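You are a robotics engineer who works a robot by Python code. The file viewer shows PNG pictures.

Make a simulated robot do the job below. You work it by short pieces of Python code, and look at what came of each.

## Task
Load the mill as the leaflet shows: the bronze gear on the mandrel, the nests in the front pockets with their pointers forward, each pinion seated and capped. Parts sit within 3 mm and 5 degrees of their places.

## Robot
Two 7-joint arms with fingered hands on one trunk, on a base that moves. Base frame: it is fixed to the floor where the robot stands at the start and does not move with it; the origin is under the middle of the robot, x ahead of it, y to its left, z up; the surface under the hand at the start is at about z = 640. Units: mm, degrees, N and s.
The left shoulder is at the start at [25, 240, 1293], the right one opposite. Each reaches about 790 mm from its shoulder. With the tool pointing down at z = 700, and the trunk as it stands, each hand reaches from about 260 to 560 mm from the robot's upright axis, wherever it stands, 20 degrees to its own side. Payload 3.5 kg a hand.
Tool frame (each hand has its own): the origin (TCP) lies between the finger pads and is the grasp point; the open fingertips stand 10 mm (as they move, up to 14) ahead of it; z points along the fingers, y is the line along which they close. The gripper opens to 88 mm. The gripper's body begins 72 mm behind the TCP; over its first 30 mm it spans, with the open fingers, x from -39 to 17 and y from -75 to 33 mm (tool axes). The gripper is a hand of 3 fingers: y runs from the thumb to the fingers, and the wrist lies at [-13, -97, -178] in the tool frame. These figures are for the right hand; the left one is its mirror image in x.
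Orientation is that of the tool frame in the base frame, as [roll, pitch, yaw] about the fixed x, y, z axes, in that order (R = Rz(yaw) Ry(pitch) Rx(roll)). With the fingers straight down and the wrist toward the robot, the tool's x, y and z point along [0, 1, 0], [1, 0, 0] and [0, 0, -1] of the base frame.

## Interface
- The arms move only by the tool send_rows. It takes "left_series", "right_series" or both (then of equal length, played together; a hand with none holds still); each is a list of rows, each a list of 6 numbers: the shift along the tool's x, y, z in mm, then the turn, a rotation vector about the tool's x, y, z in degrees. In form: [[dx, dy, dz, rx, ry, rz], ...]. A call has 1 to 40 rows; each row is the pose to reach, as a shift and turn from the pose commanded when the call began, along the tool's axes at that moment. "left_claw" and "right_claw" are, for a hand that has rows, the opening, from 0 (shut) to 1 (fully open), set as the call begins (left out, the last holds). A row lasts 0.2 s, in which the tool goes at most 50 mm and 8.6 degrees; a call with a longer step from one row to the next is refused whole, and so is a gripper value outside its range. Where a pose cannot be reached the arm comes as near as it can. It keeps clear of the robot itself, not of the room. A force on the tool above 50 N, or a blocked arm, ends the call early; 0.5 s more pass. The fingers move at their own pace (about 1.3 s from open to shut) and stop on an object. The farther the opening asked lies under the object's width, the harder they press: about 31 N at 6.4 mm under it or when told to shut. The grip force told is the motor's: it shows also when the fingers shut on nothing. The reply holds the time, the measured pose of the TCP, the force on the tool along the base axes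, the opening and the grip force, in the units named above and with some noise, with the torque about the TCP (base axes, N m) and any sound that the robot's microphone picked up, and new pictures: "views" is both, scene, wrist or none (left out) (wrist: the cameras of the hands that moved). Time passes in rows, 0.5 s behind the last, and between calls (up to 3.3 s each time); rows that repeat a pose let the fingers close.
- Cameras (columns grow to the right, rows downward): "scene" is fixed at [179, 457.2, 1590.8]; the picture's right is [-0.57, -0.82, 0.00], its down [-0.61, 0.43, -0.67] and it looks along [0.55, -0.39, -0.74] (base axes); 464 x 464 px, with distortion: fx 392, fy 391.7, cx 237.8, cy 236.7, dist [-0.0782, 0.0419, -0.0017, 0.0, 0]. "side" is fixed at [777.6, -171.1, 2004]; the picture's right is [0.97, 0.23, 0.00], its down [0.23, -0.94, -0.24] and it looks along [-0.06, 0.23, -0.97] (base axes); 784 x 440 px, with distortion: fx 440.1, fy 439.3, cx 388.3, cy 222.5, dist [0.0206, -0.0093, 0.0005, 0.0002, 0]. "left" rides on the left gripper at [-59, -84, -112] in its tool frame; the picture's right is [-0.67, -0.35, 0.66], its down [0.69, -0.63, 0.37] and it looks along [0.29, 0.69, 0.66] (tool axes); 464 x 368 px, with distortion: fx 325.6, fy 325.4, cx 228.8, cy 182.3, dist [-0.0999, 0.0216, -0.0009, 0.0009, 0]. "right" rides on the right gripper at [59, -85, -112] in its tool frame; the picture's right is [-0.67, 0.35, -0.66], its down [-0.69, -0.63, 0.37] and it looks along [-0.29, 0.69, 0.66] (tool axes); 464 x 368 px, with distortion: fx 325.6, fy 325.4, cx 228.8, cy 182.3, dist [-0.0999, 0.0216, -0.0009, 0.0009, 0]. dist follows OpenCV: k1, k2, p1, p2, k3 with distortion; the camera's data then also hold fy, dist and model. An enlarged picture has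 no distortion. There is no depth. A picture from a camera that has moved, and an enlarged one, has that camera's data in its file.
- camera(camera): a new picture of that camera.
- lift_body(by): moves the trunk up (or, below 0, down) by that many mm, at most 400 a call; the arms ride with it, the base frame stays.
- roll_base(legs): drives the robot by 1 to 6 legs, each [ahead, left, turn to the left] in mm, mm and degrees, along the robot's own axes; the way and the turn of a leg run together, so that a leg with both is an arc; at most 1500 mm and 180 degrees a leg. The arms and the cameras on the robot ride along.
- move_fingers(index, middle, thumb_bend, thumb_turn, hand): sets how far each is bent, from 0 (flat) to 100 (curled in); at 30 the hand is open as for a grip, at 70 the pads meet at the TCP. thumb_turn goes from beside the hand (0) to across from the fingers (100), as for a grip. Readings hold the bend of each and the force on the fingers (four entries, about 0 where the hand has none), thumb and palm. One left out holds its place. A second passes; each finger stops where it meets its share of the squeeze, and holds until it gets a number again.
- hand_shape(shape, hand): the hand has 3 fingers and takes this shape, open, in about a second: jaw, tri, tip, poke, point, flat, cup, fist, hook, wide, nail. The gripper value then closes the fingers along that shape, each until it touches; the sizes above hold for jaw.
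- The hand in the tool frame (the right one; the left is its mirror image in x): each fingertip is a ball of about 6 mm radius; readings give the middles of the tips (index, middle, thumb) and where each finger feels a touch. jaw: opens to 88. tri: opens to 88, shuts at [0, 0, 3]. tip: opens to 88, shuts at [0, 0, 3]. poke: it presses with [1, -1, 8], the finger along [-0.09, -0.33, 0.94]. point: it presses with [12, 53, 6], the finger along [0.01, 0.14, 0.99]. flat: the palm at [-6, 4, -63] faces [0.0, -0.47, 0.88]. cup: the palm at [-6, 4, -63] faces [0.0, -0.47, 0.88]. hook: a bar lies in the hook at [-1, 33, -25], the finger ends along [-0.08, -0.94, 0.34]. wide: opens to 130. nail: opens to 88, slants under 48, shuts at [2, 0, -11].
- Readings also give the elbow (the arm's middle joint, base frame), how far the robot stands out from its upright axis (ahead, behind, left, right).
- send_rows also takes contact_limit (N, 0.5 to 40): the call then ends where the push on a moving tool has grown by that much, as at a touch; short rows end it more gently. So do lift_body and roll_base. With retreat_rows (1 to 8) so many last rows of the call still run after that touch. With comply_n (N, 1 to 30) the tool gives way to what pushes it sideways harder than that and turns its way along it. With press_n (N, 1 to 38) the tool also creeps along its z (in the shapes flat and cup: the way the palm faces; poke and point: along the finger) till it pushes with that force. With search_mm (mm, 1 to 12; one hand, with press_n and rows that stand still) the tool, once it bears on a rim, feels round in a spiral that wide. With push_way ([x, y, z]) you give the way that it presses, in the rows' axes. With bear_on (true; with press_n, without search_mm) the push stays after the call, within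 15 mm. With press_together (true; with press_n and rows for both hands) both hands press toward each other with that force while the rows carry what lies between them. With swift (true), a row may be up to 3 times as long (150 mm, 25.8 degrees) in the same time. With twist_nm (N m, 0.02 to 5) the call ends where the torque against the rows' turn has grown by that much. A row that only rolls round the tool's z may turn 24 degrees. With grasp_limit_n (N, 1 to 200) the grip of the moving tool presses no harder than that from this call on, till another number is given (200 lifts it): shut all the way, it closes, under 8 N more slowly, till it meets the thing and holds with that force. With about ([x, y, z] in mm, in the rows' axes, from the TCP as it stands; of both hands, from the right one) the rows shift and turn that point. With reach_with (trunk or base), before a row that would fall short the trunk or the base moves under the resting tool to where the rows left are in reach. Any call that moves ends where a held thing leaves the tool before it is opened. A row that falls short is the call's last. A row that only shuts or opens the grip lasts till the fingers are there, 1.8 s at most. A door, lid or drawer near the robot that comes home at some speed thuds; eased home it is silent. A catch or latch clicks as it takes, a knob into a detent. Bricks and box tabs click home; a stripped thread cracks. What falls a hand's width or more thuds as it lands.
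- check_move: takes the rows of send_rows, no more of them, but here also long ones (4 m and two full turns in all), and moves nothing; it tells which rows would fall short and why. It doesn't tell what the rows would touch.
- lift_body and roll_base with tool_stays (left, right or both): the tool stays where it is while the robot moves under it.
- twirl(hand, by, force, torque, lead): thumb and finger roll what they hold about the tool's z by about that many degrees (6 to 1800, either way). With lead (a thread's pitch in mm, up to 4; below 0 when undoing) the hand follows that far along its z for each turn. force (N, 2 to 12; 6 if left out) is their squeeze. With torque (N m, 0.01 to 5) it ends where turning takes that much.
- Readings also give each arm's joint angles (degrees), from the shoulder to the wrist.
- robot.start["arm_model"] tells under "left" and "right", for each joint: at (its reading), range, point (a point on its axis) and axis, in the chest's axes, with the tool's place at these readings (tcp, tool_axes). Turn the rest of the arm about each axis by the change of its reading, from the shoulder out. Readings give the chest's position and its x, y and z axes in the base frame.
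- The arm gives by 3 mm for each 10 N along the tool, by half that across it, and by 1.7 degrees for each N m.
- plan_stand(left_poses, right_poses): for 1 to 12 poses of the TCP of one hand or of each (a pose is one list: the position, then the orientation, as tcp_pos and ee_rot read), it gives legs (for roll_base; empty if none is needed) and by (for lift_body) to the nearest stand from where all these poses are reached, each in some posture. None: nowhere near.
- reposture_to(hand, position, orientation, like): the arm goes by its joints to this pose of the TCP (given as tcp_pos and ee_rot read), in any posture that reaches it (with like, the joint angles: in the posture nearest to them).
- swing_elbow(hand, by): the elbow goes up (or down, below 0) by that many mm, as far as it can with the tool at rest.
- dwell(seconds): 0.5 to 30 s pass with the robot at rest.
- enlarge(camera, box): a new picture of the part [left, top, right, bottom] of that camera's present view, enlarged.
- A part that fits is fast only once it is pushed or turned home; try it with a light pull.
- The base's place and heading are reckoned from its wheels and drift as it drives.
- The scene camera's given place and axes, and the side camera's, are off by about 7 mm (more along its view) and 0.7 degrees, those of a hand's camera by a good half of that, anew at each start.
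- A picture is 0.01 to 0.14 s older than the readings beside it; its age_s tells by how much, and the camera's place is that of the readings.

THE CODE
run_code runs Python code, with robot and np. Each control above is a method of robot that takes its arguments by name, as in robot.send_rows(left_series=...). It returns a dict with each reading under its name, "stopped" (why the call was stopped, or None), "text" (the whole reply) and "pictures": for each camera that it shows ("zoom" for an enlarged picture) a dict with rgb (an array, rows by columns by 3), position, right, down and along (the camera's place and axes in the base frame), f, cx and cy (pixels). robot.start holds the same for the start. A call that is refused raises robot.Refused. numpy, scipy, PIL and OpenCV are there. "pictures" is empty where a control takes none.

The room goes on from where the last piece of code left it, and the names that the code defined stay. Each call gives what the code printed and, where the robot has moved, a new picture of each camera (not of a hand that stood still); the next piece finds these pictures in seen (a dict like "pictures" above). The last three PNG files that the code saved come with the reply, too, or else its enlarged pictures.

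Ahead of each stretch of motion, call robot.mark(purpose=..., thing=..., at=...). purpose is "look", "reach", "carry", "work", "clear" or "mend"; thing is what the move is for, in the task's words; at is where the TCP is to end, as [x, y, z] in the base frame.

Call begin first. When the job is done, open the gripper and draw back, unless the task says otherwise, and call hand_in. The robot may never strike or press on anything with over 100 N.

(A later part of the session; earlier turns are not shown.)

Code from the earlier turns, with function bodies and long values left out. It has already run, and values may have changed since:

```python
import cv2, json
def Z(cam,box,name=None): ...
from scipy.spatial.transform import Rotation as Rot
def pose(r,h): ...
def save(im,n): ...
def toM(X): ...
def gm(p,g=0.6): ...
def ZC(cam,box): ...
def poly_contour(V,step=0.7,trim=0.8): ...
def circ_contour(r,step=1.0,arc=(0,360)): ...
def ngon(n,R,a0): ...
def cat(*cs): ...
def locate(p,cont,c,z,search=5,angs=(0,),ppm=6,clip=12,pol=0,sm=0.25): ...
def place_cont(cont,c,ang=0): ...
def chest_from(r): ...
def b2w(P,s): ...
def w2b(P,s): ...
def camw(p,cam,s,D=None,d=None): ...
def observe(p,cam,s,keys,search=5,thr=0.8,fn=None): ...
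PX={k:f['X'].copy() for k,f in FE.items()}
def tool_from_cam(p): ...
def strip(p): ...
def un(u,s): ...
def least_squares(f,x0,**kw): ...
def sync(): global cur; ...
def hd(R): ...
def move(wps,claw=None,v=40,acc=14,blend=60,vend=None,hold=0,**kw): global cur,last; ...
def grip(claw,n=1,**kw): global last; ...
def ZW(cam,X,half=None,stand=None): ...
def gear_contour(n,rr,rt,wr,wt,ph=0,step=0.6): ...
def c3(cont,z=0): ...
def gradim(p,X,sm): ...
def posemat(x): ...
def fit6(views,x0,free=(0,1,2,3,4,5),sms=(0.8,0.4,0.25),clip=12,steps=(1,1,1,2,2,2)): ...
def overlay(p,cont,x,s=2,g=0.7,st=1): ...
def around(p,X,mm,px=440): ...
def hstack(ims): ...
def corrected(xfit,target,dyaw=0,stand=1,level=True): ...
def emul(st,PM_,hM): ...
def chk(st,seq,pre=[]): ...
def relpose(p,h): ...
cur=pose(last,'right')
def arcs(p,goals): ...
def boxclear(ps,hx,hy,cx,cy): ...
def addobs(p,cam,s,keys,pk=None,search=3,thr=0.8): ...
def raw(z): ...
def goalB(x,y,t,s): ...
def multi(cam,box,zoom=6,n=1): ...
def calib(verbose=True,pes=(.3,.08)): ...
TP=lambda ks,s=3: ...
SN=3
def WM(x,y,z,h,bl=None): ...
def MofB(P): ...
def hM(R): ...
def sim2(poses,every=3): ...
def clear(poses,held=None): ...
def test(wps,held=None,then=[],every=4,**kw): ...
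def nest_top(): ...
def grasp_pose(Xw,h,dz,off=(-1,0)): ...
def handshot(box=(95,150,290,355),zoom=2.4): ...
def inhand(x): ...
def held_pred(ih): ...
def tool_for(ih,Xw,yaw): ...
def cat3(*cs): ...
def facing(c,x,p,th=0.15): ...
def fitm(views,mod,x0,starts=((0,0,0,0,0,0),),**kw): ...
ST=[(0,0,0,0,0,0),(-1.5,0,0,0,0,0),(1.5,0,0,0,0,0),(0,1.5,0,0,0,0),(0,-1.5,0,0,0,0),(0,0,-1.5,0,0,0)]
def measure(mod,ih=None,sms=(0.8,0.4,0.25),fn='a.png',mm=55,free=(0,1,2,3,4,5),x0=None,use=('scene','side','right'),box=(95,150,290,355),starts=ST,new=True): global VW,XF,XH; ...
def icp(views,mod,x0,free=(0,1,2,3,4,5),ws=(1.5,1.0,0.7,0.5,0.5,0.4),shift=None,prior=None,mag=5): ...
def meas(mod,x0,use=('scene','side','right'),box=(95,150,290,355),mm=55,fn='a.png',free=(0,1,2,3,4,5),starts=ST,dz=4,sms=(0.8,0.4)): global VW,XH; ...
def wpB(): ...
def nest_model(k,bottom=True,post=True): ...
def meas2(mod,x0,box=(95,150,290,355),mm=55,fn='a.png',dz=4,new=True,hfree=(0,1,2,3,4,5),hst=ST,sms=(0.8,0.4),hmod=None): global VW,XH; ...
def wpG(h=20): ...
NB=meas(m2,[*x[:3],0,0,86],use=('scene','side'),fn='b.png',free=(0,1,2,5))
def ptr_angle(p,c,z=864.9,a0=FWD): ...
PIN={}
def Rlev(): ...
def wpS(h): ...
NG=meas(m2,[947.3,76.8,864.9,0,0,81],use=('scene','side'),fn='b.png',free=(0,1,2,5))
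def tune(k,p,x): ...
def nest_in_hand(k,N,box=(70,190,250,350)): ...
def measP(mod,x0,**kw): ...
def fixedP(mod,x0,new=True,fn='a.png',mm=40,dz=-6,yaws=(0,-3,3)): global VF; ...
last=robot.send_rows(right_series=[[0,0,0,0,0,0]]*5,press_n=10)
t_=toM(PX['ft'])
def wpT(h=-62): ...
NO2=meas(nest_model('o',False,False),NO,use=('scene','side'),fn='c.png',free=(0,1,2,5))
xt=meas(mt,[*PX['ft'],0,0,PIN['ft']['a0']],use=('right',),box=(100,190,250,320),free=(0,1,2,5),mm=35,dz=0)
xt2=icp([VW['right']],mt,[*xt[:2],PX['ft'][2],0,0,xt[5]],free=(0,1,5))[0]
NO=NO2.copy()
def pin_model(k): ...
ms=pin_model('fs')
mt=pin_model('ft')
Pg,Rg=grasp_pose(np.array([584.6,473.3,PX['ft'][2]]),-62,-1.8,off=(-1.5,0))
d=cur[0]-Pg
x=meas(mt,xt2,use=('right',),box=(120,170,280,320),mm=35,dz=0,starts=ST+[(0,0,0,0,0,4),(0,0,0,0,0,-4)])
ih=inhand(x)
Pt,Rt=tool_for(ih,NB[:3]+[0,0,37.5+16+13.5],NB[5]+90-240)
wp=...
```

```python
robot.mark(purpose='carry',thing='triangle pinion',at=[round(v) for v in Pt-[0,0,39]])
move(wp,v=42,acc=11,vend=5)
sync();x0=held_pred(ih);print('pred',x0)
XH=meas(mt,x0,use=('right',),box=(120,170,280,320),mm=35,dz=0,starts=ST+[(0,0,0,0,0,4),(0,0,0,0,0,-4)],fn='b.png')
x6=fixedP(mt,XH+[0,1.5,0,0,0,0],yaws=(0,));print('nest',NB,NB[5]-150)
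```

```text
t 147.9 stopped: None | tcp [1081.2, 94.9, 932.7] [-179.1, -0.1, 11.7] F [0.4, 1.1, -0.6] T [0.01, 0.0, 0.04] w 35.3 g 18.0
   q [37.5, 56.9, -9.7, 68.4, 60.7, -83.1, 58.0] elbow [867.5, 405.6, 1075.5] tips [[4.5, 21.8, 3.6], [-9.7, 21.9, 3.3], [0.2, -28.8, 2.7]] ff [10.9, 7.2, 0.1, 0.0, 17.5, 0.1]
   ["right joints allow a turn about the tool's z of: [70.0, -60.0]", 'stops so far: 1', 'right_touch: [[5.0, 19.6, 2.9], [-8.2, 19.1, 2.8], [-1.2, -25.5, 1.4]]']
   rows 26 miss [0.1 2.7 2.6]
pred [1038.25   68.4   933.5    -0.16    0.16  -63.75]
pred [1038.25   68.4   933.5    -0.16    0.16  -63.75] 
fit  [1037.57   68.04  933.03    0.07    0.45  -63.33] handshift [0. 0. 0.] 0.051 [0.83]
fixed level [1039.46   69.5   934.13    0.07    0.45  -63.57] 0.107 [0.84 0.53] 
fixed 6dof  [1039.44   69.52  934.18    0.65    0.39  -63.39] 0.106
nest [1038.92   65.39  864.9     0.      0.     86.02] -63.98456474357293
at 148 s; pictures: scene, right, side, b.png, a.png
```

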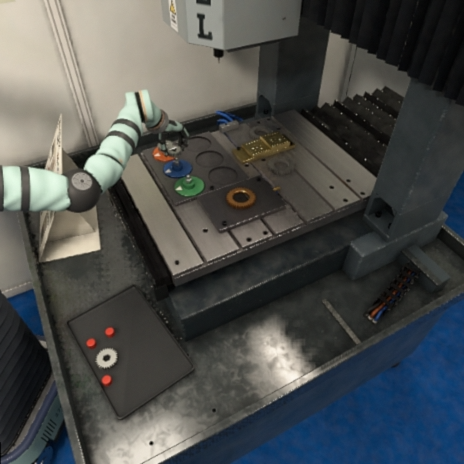

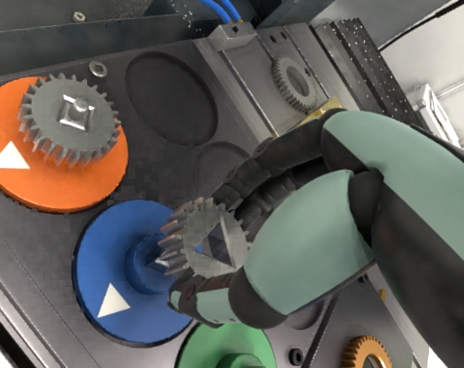

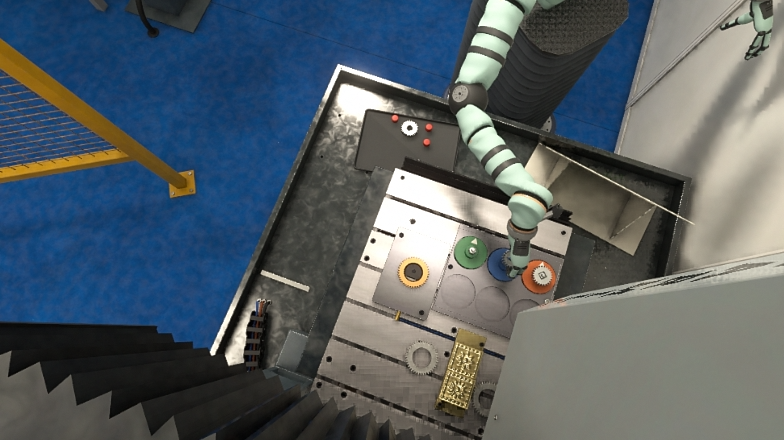

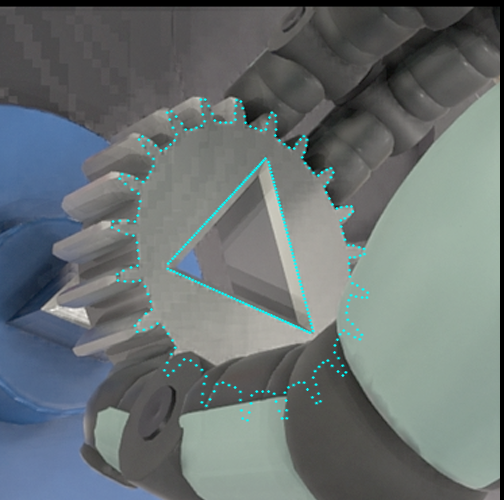

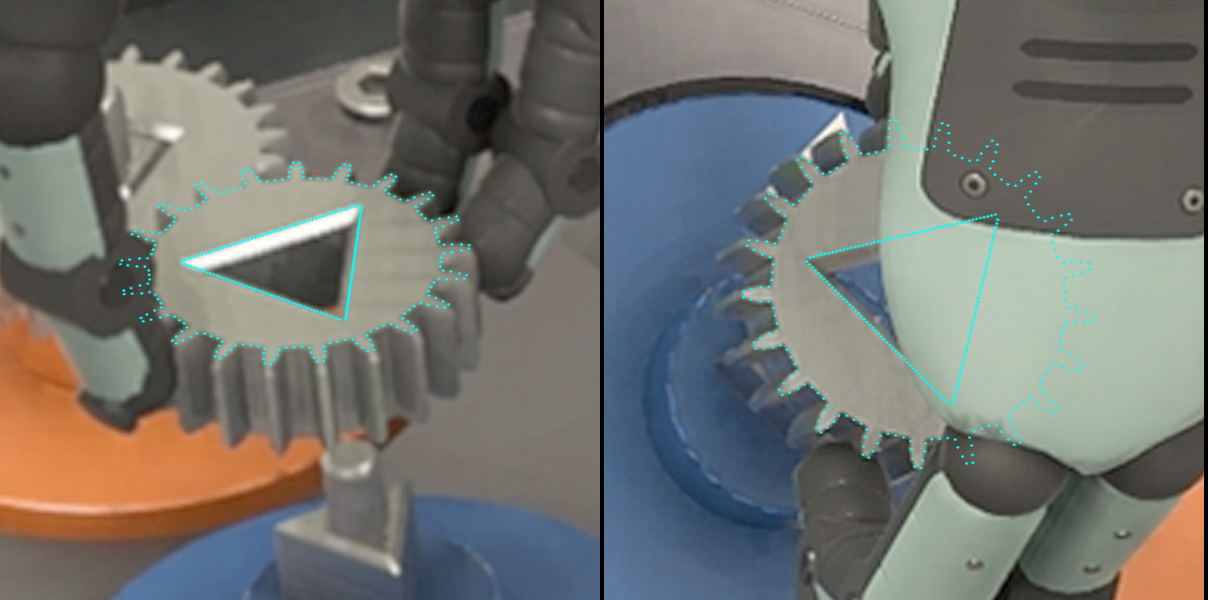

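```python
x=np.array([*x6[:3],0.3,0.4,-63.4]);yT=NB[5]-150-0.5
Pt,Rt=corrected(x,NB[:3]+[0,0,44],dyaw=yT-x[5],stand=SN)
move([(Pt+[0,0,15],Rt,4),(Pt,Rt)],v=5,acc=4,vend=1.5,contact_limit=4)
sync();print(cur[0]-Pt)
x6=fixedP(mt,[*NB[:2],NB[2]+44+(cur[0]-Pt)[2],0,0,yT]);print('nest',NB)
```

```text
t 149.9 stopped: None | tcp [1080.4, 90.9, 906.5] [-179.5, -0.8, 10.3] F [0.1, 0.1, -0.9] T [-0.02, 0.01, -0.01] w 35.3 g 18.0
   q [36.9, 55.1, -10.5, 65.4, 57.3, -78.3, 57.7] elbow [870.3, 408.3, 1065.2] tips [[4.5, 21.8, 3.6], [-9.7, 21.9, 3.3], [0.2, -28.8, 2.7]] ff [10.8, 7.2, 0.1, 0.0, 17.4, 0.0]
   ["right joints allow a turn about the tool's z of: [70.0, -60.0]", 'stops so far: 1', 'right_touch: [[4.6, 20.0, 2.8], [-8.5, 20.3, 2.3], [-0.9, -25.0, 2.4]]']
   rows 8 miss [ 0.5 -0.1  0. ]
[ 1.03 -0.32  0.25]
fixed level [1039.07   65.45  909.12    0.      0.    -64.92] 0.109 [0.87 0.49] 
fixed 6dof  [1039.08   65.5   909.07    0.48   -0.64  -64.77] 0.103
nest [1038.92   65.39  864.9     0.      0.     86.02]
at 150 s; pictures: scene, right, side, a.png
```

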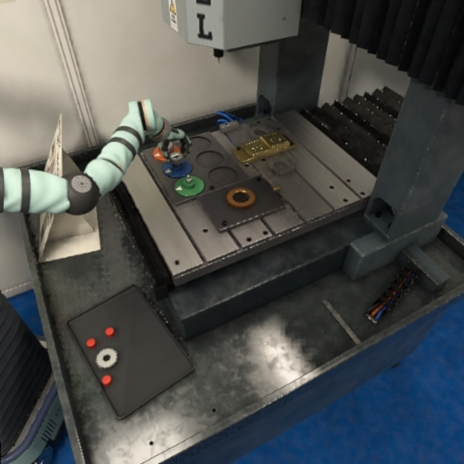

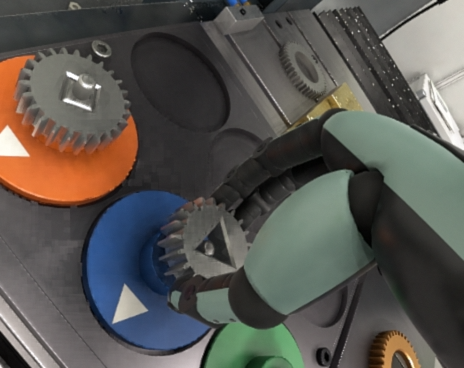

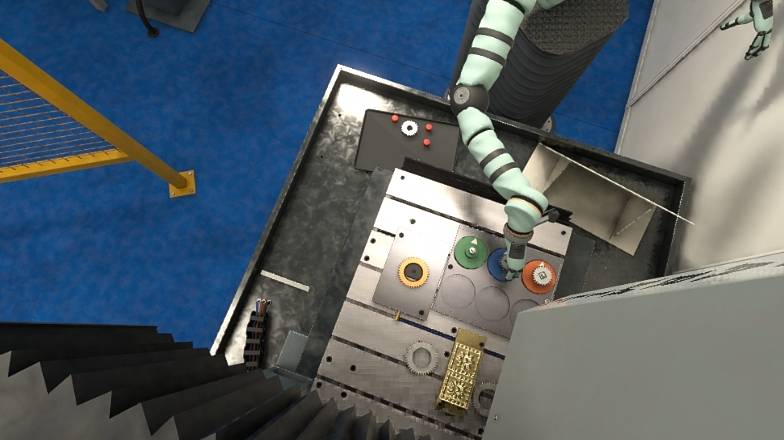

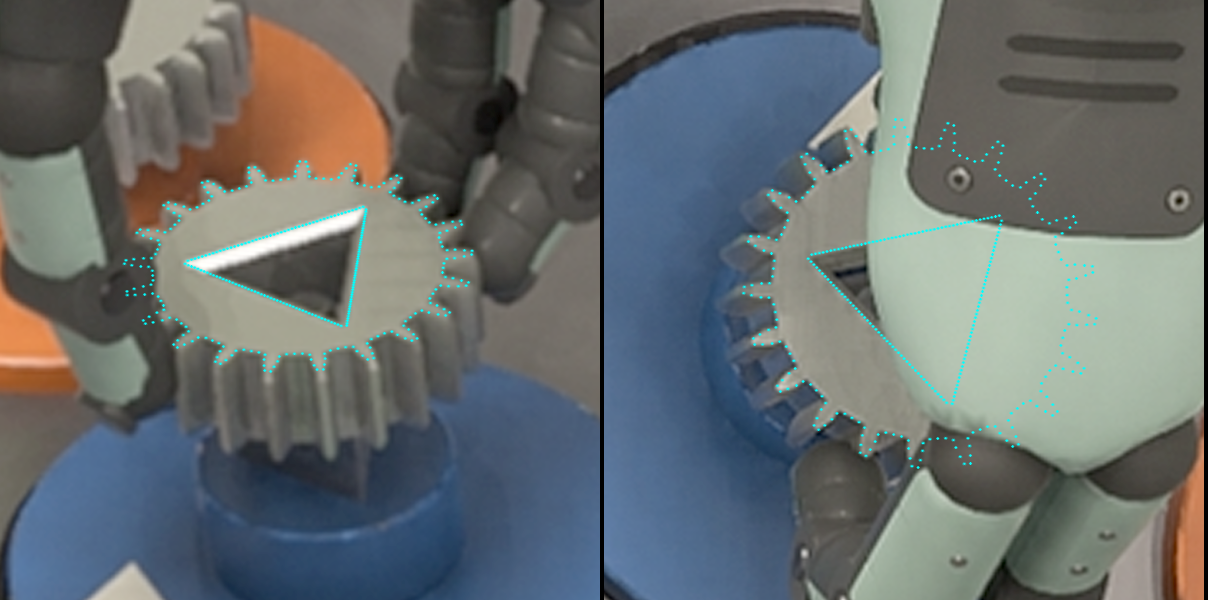

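```python
x=x6.copy();x[3:5]*=0.5
Pt,Rt=corrected(x,NB[:3]+[-0.1,0,27.8],dyaw=0,stand=SN)
move([(Pt+[0,0,14],Rt,1.5),(Pt-[0,0,4],Rt)],v=2.5,acc=3,contact_limit=8,hold=1)
sync();print(cur[0]-Pt)
x6=fixedP(mt,[*NB[:2],NB[2]+27.8+max(0,(cur[0]-Pt)[2]),0,0,yT])
xN,e,qn=nest_in_hand('b',NB);print(xN,ptr_angle(qn,xN,864.8),ptr_angle(VF[0],x6,864.9))
pz=Z('right',[170,200,270,280]);save(cv2.resize(gm(pz),None,fx=2,fy=2,interpolation=cv2.INTER_CUBIC),'b.png')
```

```text
t 152.2 stopped: None | tcp [1080.7, 91.0, 888.9] [-180.0, -0.5, 10.3] F [0.0, -0.3, 6.4] T [0.01, 0.01, 0.0] w 34.8 g 18.3
   q [36.5, 53.9, -11.3, 63.3, 55.0, -74.9, 56.5] elbow [874.6, 413.5, 1060.8] tips [[4.5, 21.8, 3.6], [-8.8, 21.8, 3.3], [1.7, -29.3, 2.4]] ff [11.3, 7.0, 0.1, 0.0, 17.3, 0.0]
   ["right joints allow a turn about the tool's z of: [60.0, -60.0]", 'stops so far: 1', 'right_touch: [[4.4, 18.3, 2.8], [-7.5, 18.9, 3.4], [-0.1, -25.6, 1.5]]']
   rows 10 miss [0.  0.5 2.5]
[ 1.31 -0.02 -0.94]
fixed level [1038.97   65.7   892.6     0.      0.    -65.99] 0.106 [0.88 0.48] 
fixed 6dof  [1038.98   65.68  892.58   -0.27    0.24  -66.09] 0.104
[1039.75   65.03  864.9     0.      0.     86.02] (np.float64(86.1), 86.2, np.float64(30.69), 2.21) (np.float64(86.2), 86.7, np.float64(30.5), 1.72)
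at 152 s; pictures: scene, right, side, a.png, b.png
```

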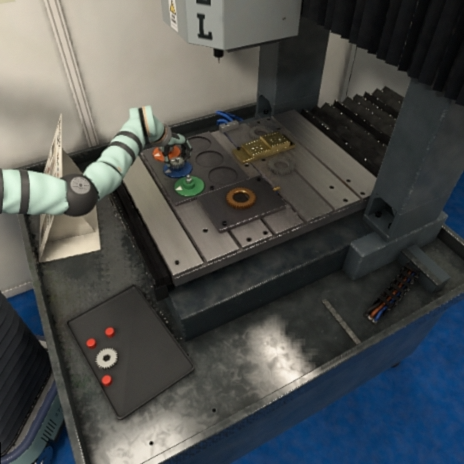

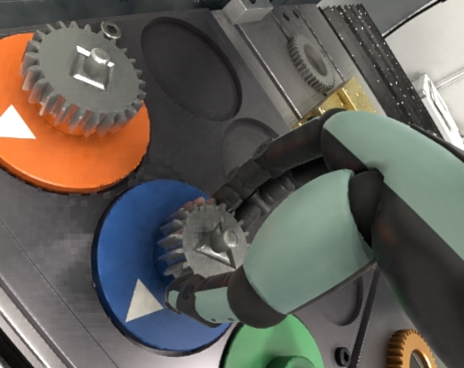

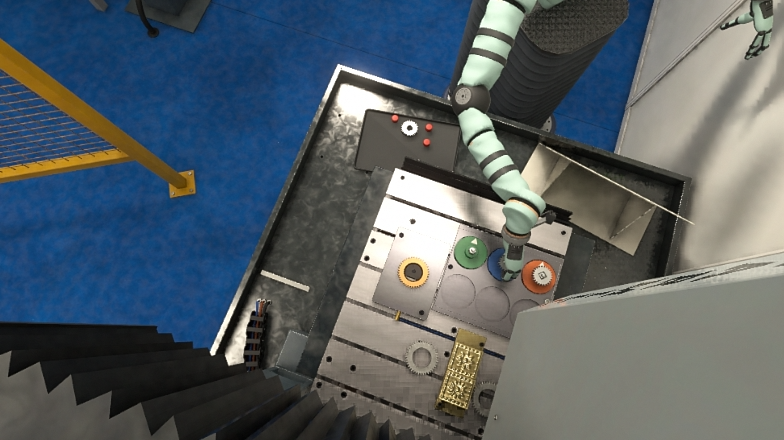

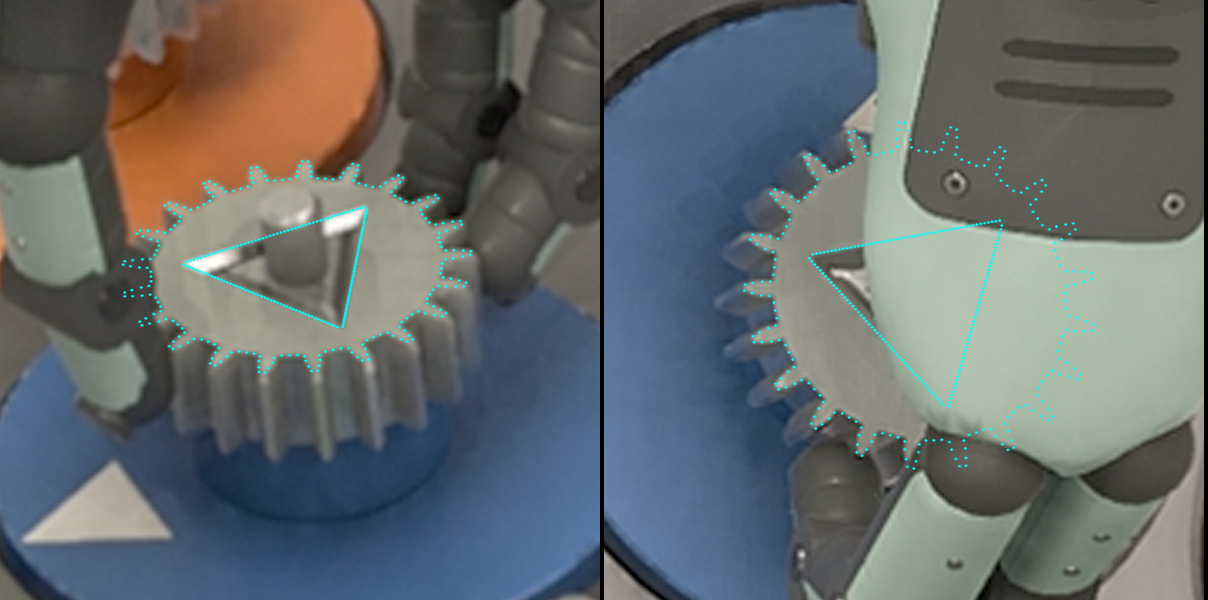

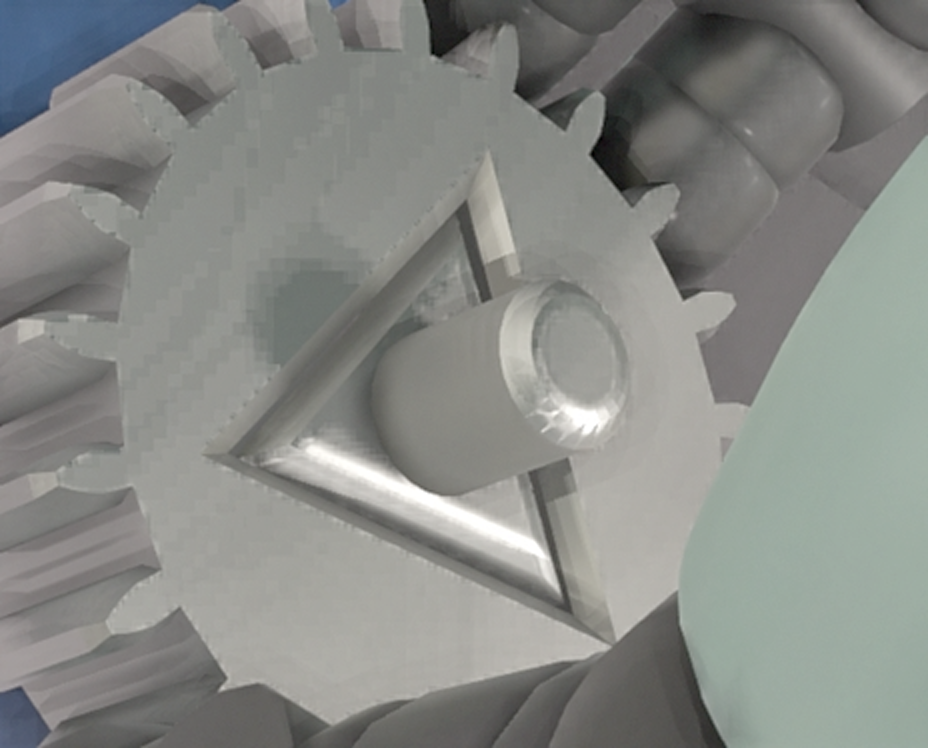

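```python
h_=toM(PX['fh']);print(h_)
def wpH(h=-40): return [(cur[0]+[0,0,56],Rlev(),35),WM(850,280,955,-62,120),WM(635,435,945,-48,80),WM(h_[0]-2,h_[1]-22,780,h-2,50),WM(h_[0],h_[1],697,h)]
test(wpH(),then=[WM(h_[0],h_[1],655,-40)],every=50,v=42,acc=12,vend=7)
robot.mark(purpose='clear',thing='triangle pinion',at=[round(v) for v in cur[0]+[0,0,56]])
grip(0.78);sync()
robot.mark(purpose='reach',thing='hexagon pinion',at=[round(v) for v in WM(h_[0],h_[1],656,-40)[0]])
move(wpH(),v=42,acc=12,vend=7);sync();print(MofB(cur[0]),last['chest position'])
PT_=fixedP(mt,[*NB[:2],892.6,0,0,-66],fn='b.png');NB=meas(nest_model('b',False,False),NB,use=('scene','side'),fn='c.png',free=(0,1,2,5));print(ptr_angle(VW['scene'],NB),ptr_angle(VW['side'],NB))
mh=pin_model('fh')
xh=meas(mh,[*PX['fh'],0,0,PIN['fh']['a0']],use=('right',),box=(90,180,250,330),free=(0,1,2,5),mm=38,dz=0);print(PX['fh'])
xh2=icp([VW['right']],mh,[*xh[:2],PX['fh'][2],0,0,xh[5]],free=(0,1,5))[0];print(xh2)
```

```text
[640.58 560.89 658.66]
rows 24 clear {'table': 33, 'plate': 18, 'bellow': 52, 'rimF': 59, 'pins': 15}
0 [1028.  178.  896.] -76 err 0.0 [ 37.  54. -11.  64.  55. -76.  57.] elb [ 801.  484. 1061.] wr [ 991.  269. 1074.]
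23 [641. 561. 697.] -40 err 0.0 [-29.  -3.  64.  97.  92. -88. -55.] elb [682. 865. 937.] wr [558. 613. 875.]
every row is in reach
t 154.8 stopped: None | tcp [1080.7, 88.2, 890.0] [-179.9, -0.4, 10.3] F [0.2, -0.8, -0.6] T [0.03, 0.0, 0.01] w 69.8 g 0.0
   q [36.5, 54.0, -11.2, 63.5, 55.2, -75.3, 56.6] elbow [874.8, 413.2, 1060.8] tips [[5.0, 40.0, 3.6], [-8.7, 41.5, 3.5], [0.0, -42.4, 2.6]] ff [0.1, 0.0, 0.0, 0.1, 0.1, 0.1]
   ["right joints allow a turn about the tool's z of: [60.0, -60.0]", 'stops so far: 1', 'right_mean force: [0.08, 0.14, 0.12]']
t 160.5 stopped: None | tcp [720.9, 499.4, 694.7] [-179.8, 0.2, 46.1] F [0.1, 0.4, 0.3] T [-0.01, -0.01, 0.01] w 70.1 g 0.2
   q [-43.3, 8.9, 42.3, 95.8, 97.1, -64.8, -57.3] elbow [716.2, 811.8, 987.4] tips [[5.0, 40.0, 3.6], [-8.7, 41.5, 3.5], [0.5, -40.8, 3.2]] ff [0.1, 0.0, 0.0, 0.0, 0.0, 0.0]
   ["right joints allow a turn about the tool's z of: [40.0, -360.0]", 'stops so far: 1']
   rows 24 miss [-1.6 -0.2 -1.9]
[638.15 559.58 693.49] [1042.8, 888.9, 1195.9]
fixed level [1038.55   65.06  892.84    0.      0.    -64.47] 0.144 [0.91 0.99] 
fixed 6dof  [1038.54   65.07  892.85   -0.24    0.1   -64.55] 0.148
pred [1038.92   65.39  864.9     0.      0.     86.02] 
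fit  [1038.61   65.47  865.      0.      0.     85.55] handshift [0. 0. 0.] 0.105 [0.66 0.92]
(np.float64(85.4), 85.9, np.float64(30.5), 1.83) (np.float64(85.5), 86.7, np.float64(30.71), 1.86)
pred [698.92 486.26 658.66   0.     0.    23.32] 
fit  [698.11 485.45 658.52   0.     0.    23.47] handshift [0. 0. 0.] 0.055 [0.94]
[698.92 486.26 658.66]
[698.1  485.55 658.66   0.     0.    23.48]
at 161 s; pictures: scene, right, side, b.png, c.png, a.png
```

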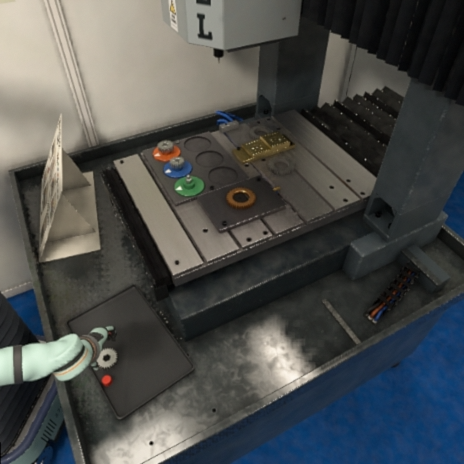

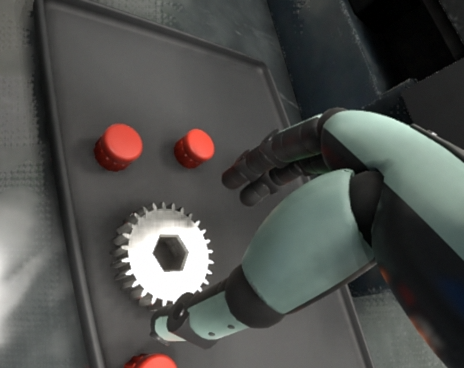

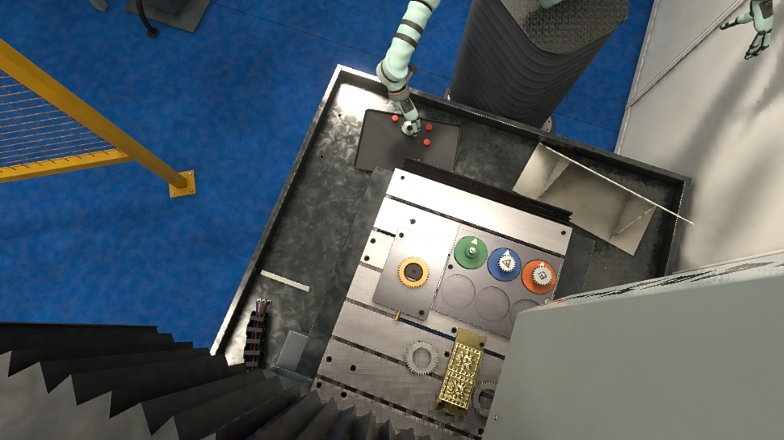

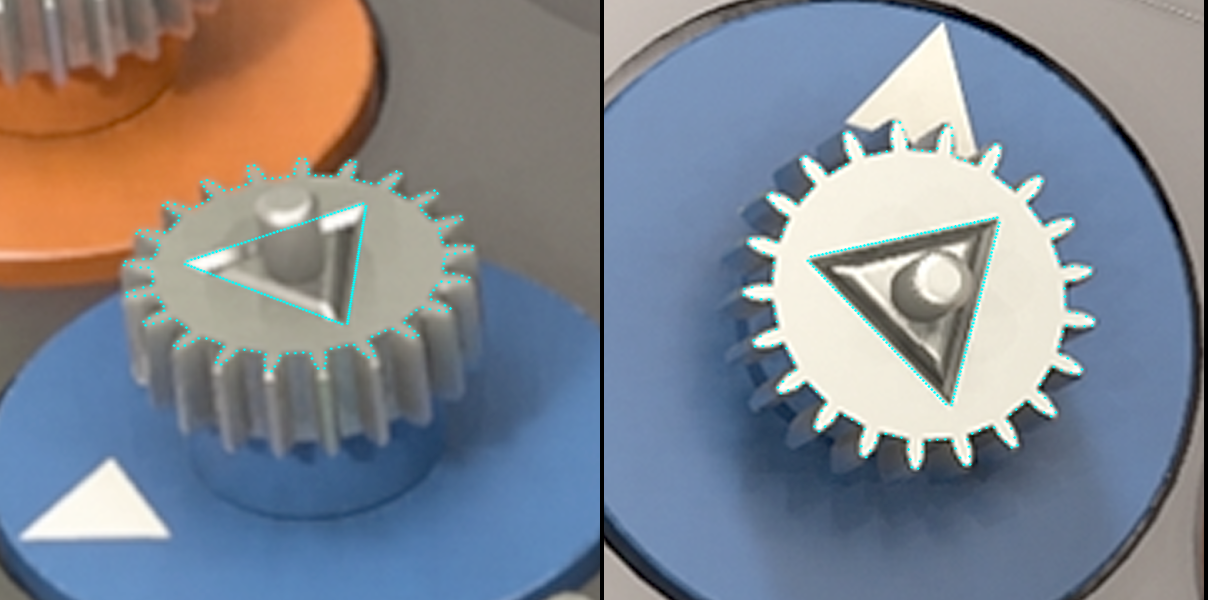

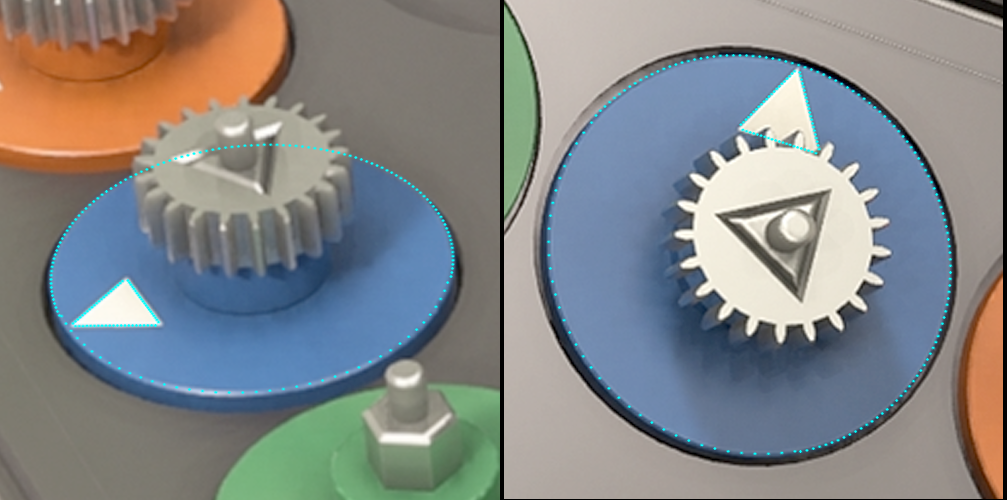

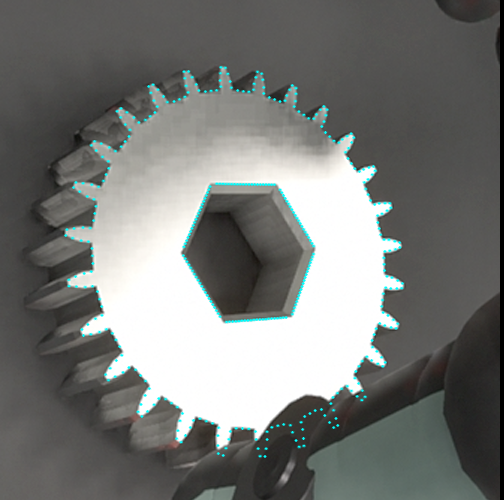

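```python
import inspect
Pg,Rg=grasp_pose(xh2[:3],-40,-1.8,off=(-1.5,0));print(Pg,cur[0])
robot.mark(purpose='reach',thing='hexagon pinion',at=[float(a) for a in Pg])
move([(Pg+[0,0,18],Rg,10),(Pg,Rg)],v=12,acc=8,vend=3,contact_limit=8)
sync();print('settled miss',cur[0]-Pg, np.degrees(Rot.from_matrix(cur[1]@Rg.T).as_rotvec()))
```

```text
[722.74 499.98 656.5 ] [719.98 498.5  693.13]
t 162.6 stopped: None | tcp [724.2, 501.1, 658.4] [179.8, 0.0, 46.1] F [-0.2, 0.1, -0.8] T [-0.01, 0.01, 0.04] w 70.1 g 0.0
   q [-42.2, 11.6, 36.6, 88.2, 99.9, -56.9, -65.5] elbow [707.6, 797.2, 983.1] tips [[5.0, 40.0, 3.6], [-8.7, 41.5, 3.5], [0.5, -40.8, 3.2]] ff [0.1, 0.0, 0.1, 0.0, 0.1, 0.0]
   ["right joints allow a turn about the tool's z of: [40.0, -360.0]", 'stops so far: 1']
   rows 6 miss [1.5 1.1 1.9]
settled miss [0.52 0.58 1.88] [-0.17 -0.13 -0.06]
at 163 s; pictures: scene, right, side
```

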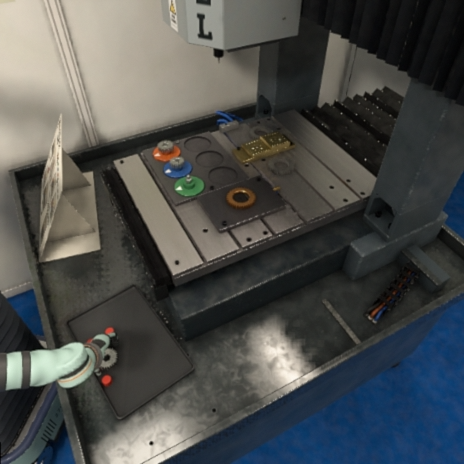

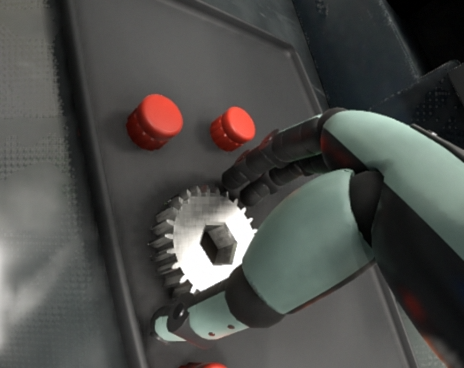

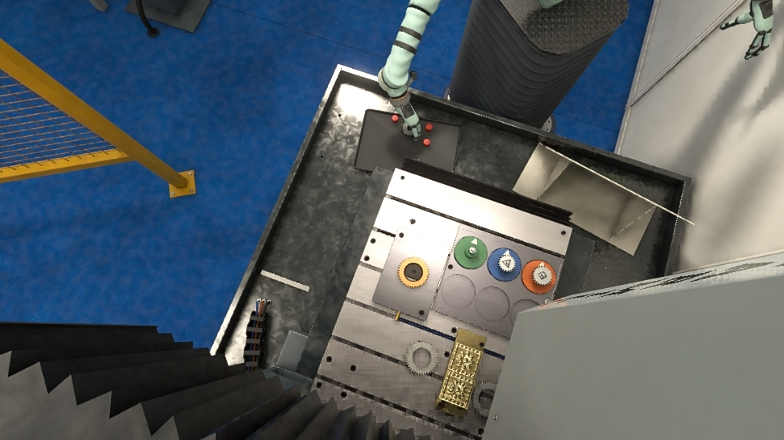

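```python
move([(Pg,Rg)],claw=0.0,v=3,acc=3,hold=5,grasp_limit_n=18)
sync();print(cur[0]-Pg)
x=meas(mh,xh2,use=('right',),box=(120,170,280,320),mm=35,dz=0,free=(0,1,3,4,5));ih=inhand(x);print(ih[0])
```

```text
t 164.1 stopped: None | tcp [723.7, 500.9, 655.7] [179.8, 0.0, 46.1] F [-0.8, 0.0, 0.1] T [-0.01, 0.01, 0.02] w 50.2 g 18.1
   q [-41.9, 11.7, 36.7, 87.5, 100.1, -56.9, -66.0] elbow [707.6, 795.1, 982.2] tips [[5.3, 30.9, 2.6], [-10.1, 30.9, 3.2], [-0.4, -32.6, 2.5]] ff [10.8, 5.9, 0.1, 0.0, 16.5, 0.0]
   ["right joints allow a turn about the tool's z of: [40.0, -360.0]", 'stops so far: 1', 'right_mean force: [0.5, -0.01, 0.08]', 'right_touch: [[4.4, 27.5, 2.3], [-9.3, 28.0, 2.9], [0.3, -28.7, 3.4]]']
   rows 7 miss [ 1.   0.9 -0.8]
[ 1.41  0.17 -0.72]
pred [698.1  485.55 658.66   0.     0.    23.48] 
fit  [699.72 484.74 658.66  -0.44  -0.03  22.8 ] handshift [0. 0. 0.] 0.09 [0.76]
[-1.99  0.81 -2.52]
at 164 s; pictures: scene, right, side, a.png
```

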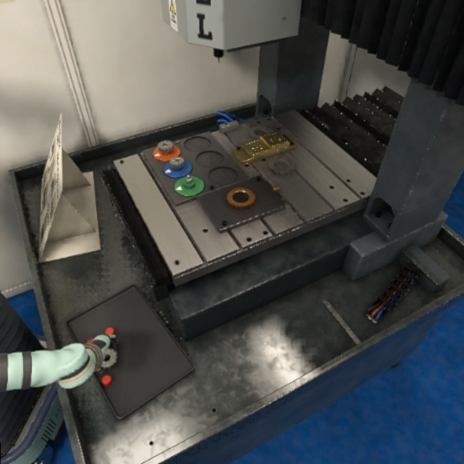

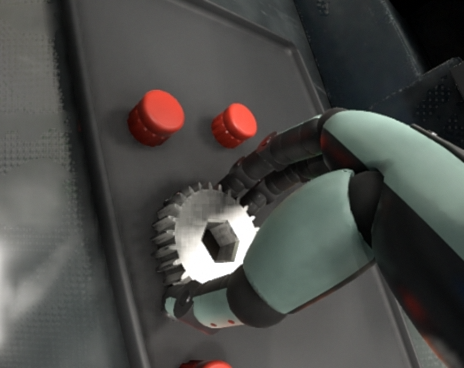

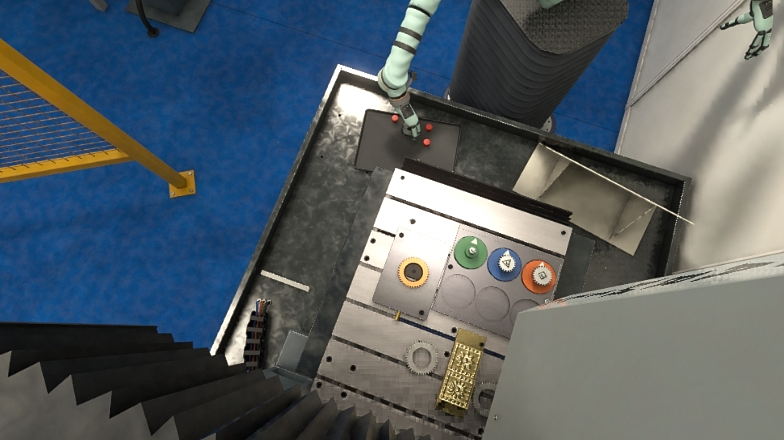

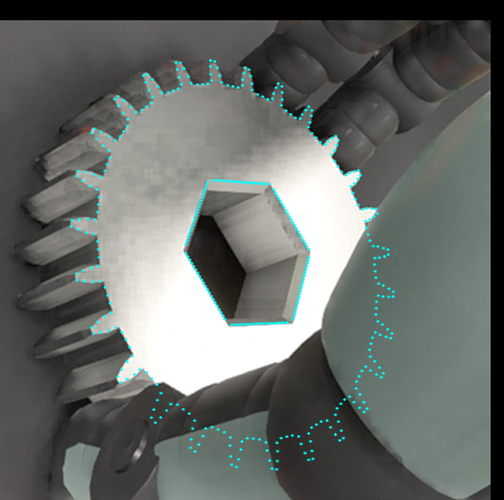

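```python
Vg=[ZW(c,NG[:3]+[0,0,20]) for c in ('scene','side')]
xt=np.array([NG[0],NG[1],NG[2]+27.8,0,0,-7.7])
save(hstack([overlay(around(p,NG[:3]+[0,0,20],40,600),mh(xt,p),xt,1,st=3) for p in Vg]),'a.png')
Pt,Rt=tool_for(ih,NG[:3]+[0,0,37.5+16+13.5],-7.7);print(Pt,MofB(Pt),hM(Rt))
wps=[(cur[0]+[0,0,45],cur[1],25),WM(640,535,790,-45,60),WM(630,435,945,-55,70),WM(800,275,955,-65,120),(Pt+[0,0,18],Rt,18),(Pt,Rt)]
test(wps,held=(30,12),every=50)
```

```text
[989.4  101.86 928.89] [934.79 182.86 929.24] -70.38845508493105
rows 21 clear {'plate': 50, 'bellow': 56, 'pins': 14}
0 [642. 562. 664.] -40 err 0.0 [-43.  11.  37.  89.  99. -58. -64.] elb [604. 859. 985.] wr [559. 614. 841.]
20 [935. 183. 929.] -70 err 0.0 [ 22.  57.  10.  75.  64. -83.  43.] elb [ 733.  503. 1050.] wr [ 890.  269. 1107.]
every row is in reach
at 164 s; pictures: scene, side, a.png
```

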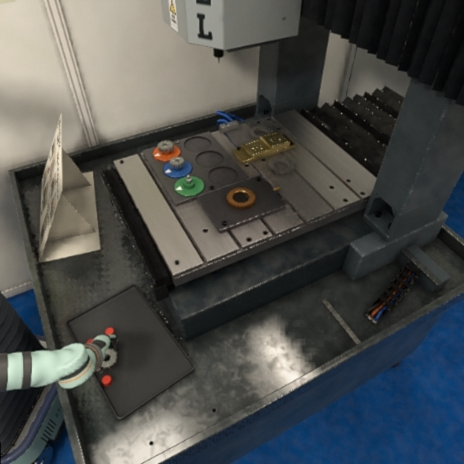

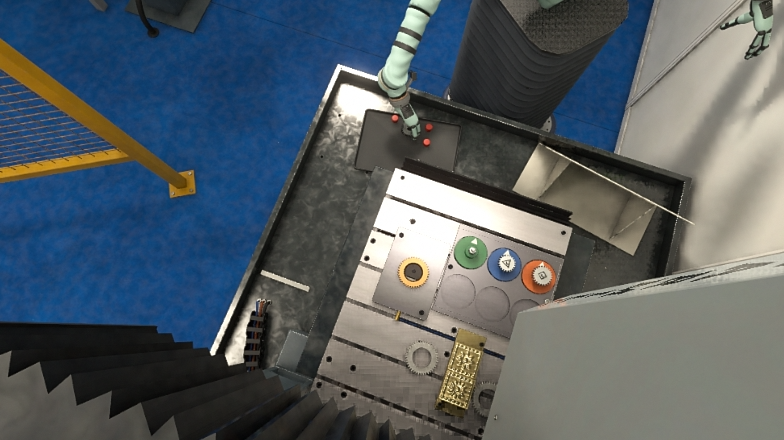

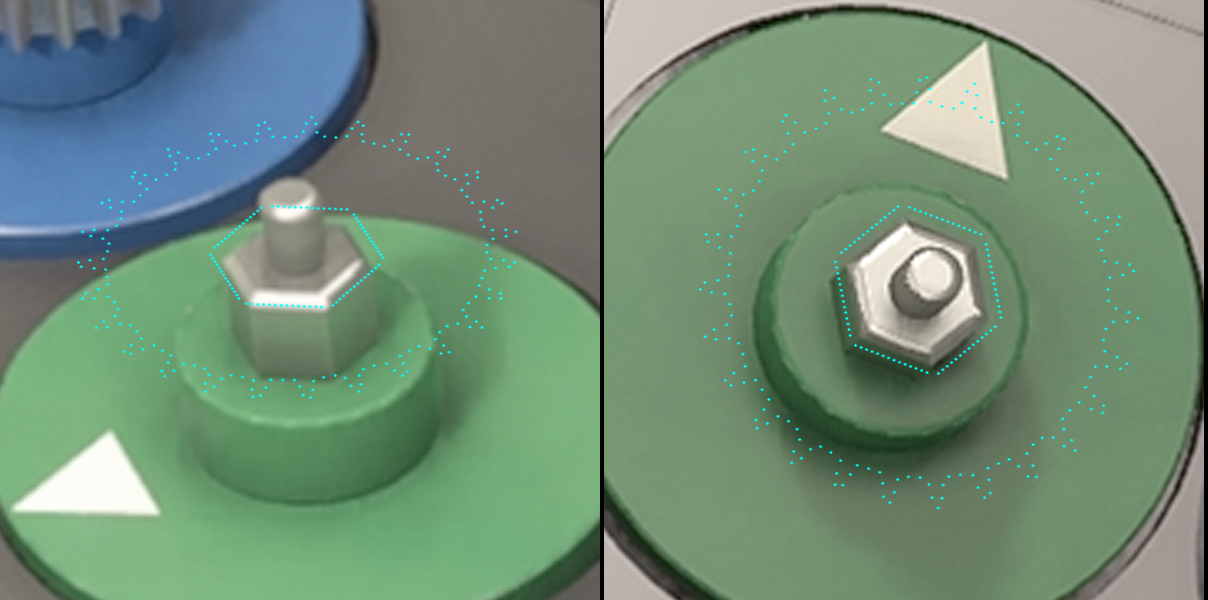

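```python
robot.mark(purpose='carry',thing='hexagon pinion onto the green nest',at=[float(a) for a in (Pt-[0,0,39])])
move(wps)
sync();xp=held_pred(ih);print(xp)
x=fixedP(mh,xp)
```

```text
t 169.4 stopped: None | tcp [988.3, 102.5, 927.1] [-179.5, 0.0, 15.9] F [-0.7, -0.3, -2.3] T [-0.02, -0.01, 0.01] w 47.5 g 18.4
   q [20.7, 64.3, 1.0, 75.5, 68.7, -77.0, 46.8] elbow [793.8, 432.8, 1079.3] tips [[5.0, 29.9, 4.4], [-10.1, 30.9, 3.2], [1.5, -33.5, 3.6]] ff [11.2, 5.9, 0.0, 0.0, 16.7, 0.0]
   ["right joints allow a turn about the tool's z of: [100.0, -70.0]", 'stops so far: 1', 'right_touch: [[4.6, 27.0, 4.8], [-8.5, 26.6, 3.1], [0.4, -29.4, 3.0]]']
   rows 21 miss [-1.1  0.6 -1.8]
[947.24  77.46 930.2    0.18   0.36  -7.64]
fixed level [947.16  78.87 928.97   0.18   0.36  -9.  ] 0.117 [0.8  0.45] 
fixed 6dof  [947.16  78.92 929.01   0.85  -0.69  -8.93] 0.098
at 169 s; pictures: scene, right, side, a.png
```

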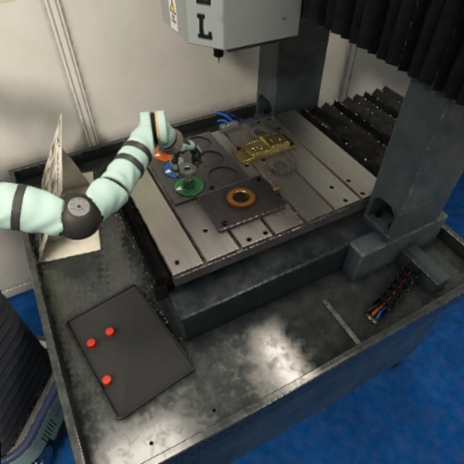

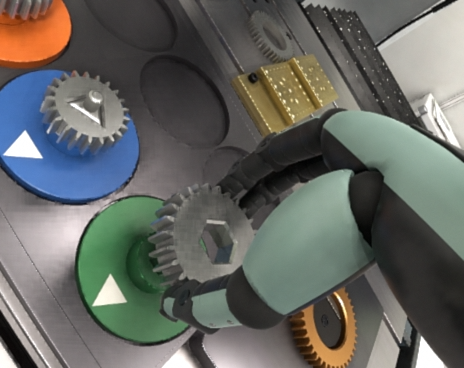

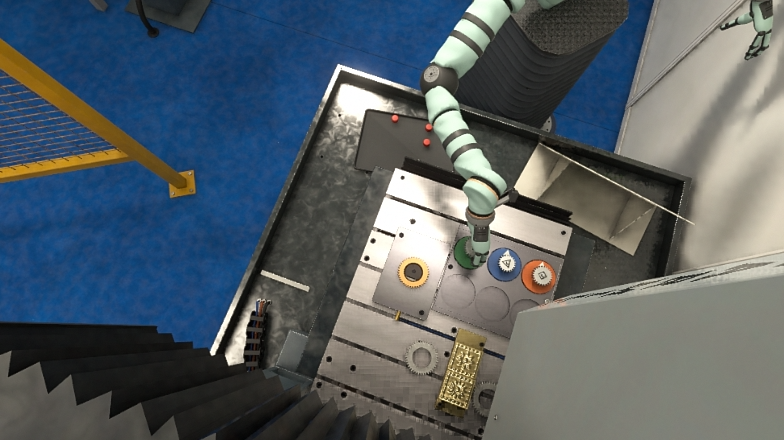

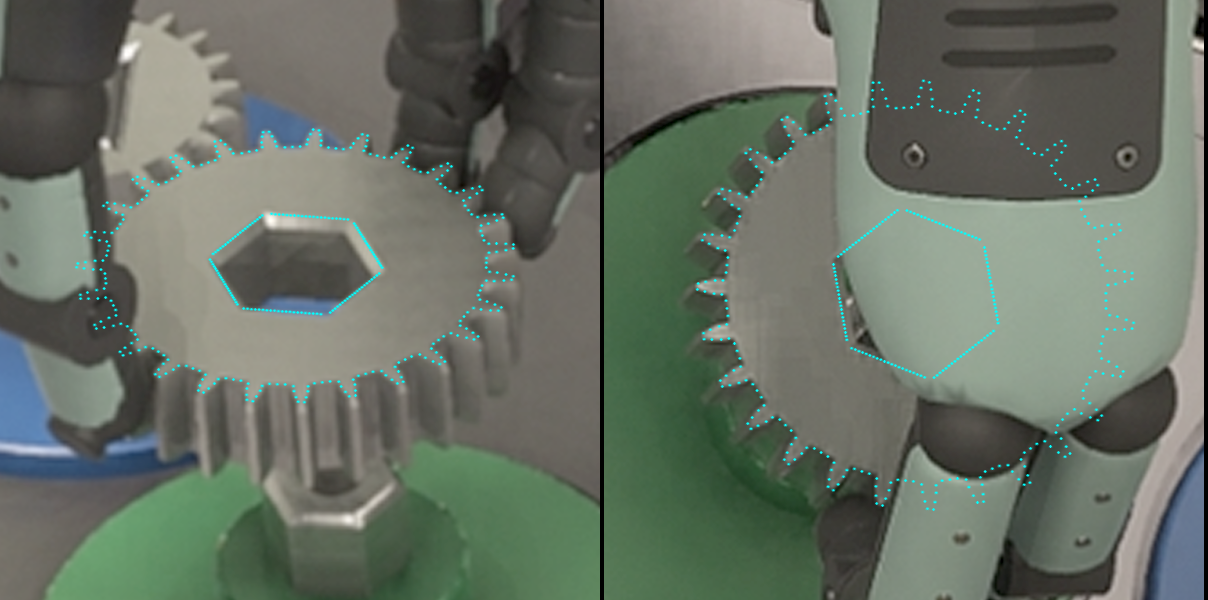

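```python
x[3:5]=[0.5,-0.2]
P1,R1=corrected(x,NG[:3]+[0,0,44],dyaw=-7.7-x[5],stand=SN)
move([(P1+[0,0,9],R1,4),(P1,R1)],v=5,acc=5,contact_limit=4)
sync();print(cur[0]-P1)
x=fixedP(mh,np.r_[NG[:3]+[0,0,44],0,0,-7.7])
```

```text
t 171.1 stopped: None | tcp [989.8, 99.9, 905.6] [-179.8, 0.2, 16.8] F [0.7, 0.3, -2.2] T [-0.04, -0.01, 0.02] w 47.7 g 18.2
   q [20.7, 62.4, 0.0, 73.2, 66.4, -73.1, 43.8] elbow [797.2, 434.5, 1068.8] tips [[4.8, 30.2, 3.3], [-8.6, 31.7, 3.6], [-0.2, -32.2, 2.9]] ff [11.8, 6.3, 0.0, 0.0, 17.1, 0.1]
   ["right joints allow a turn about the tool's z of: [100.0, -60.0]", 'stops so far: 1', 'right_touch: [[4.3, 26.8, 3.1], [-9.1, 27.0, 4.2], [-0.2, -28.5, 3.0]]']
   rows 6 miss [ 0.3 -0.5 -1.5]
[ 1.15 -0.35 -1.46]
fixed level [948.13  75.94 907.94   0.     0.    -6.98] 0.134 [0.75 0.43] 
fixed 6dof  [948.15  76.01 908.     0.74  -1.41  -6.88] 0.103
at 171 s; pictures: scene, right, side, a.png
```

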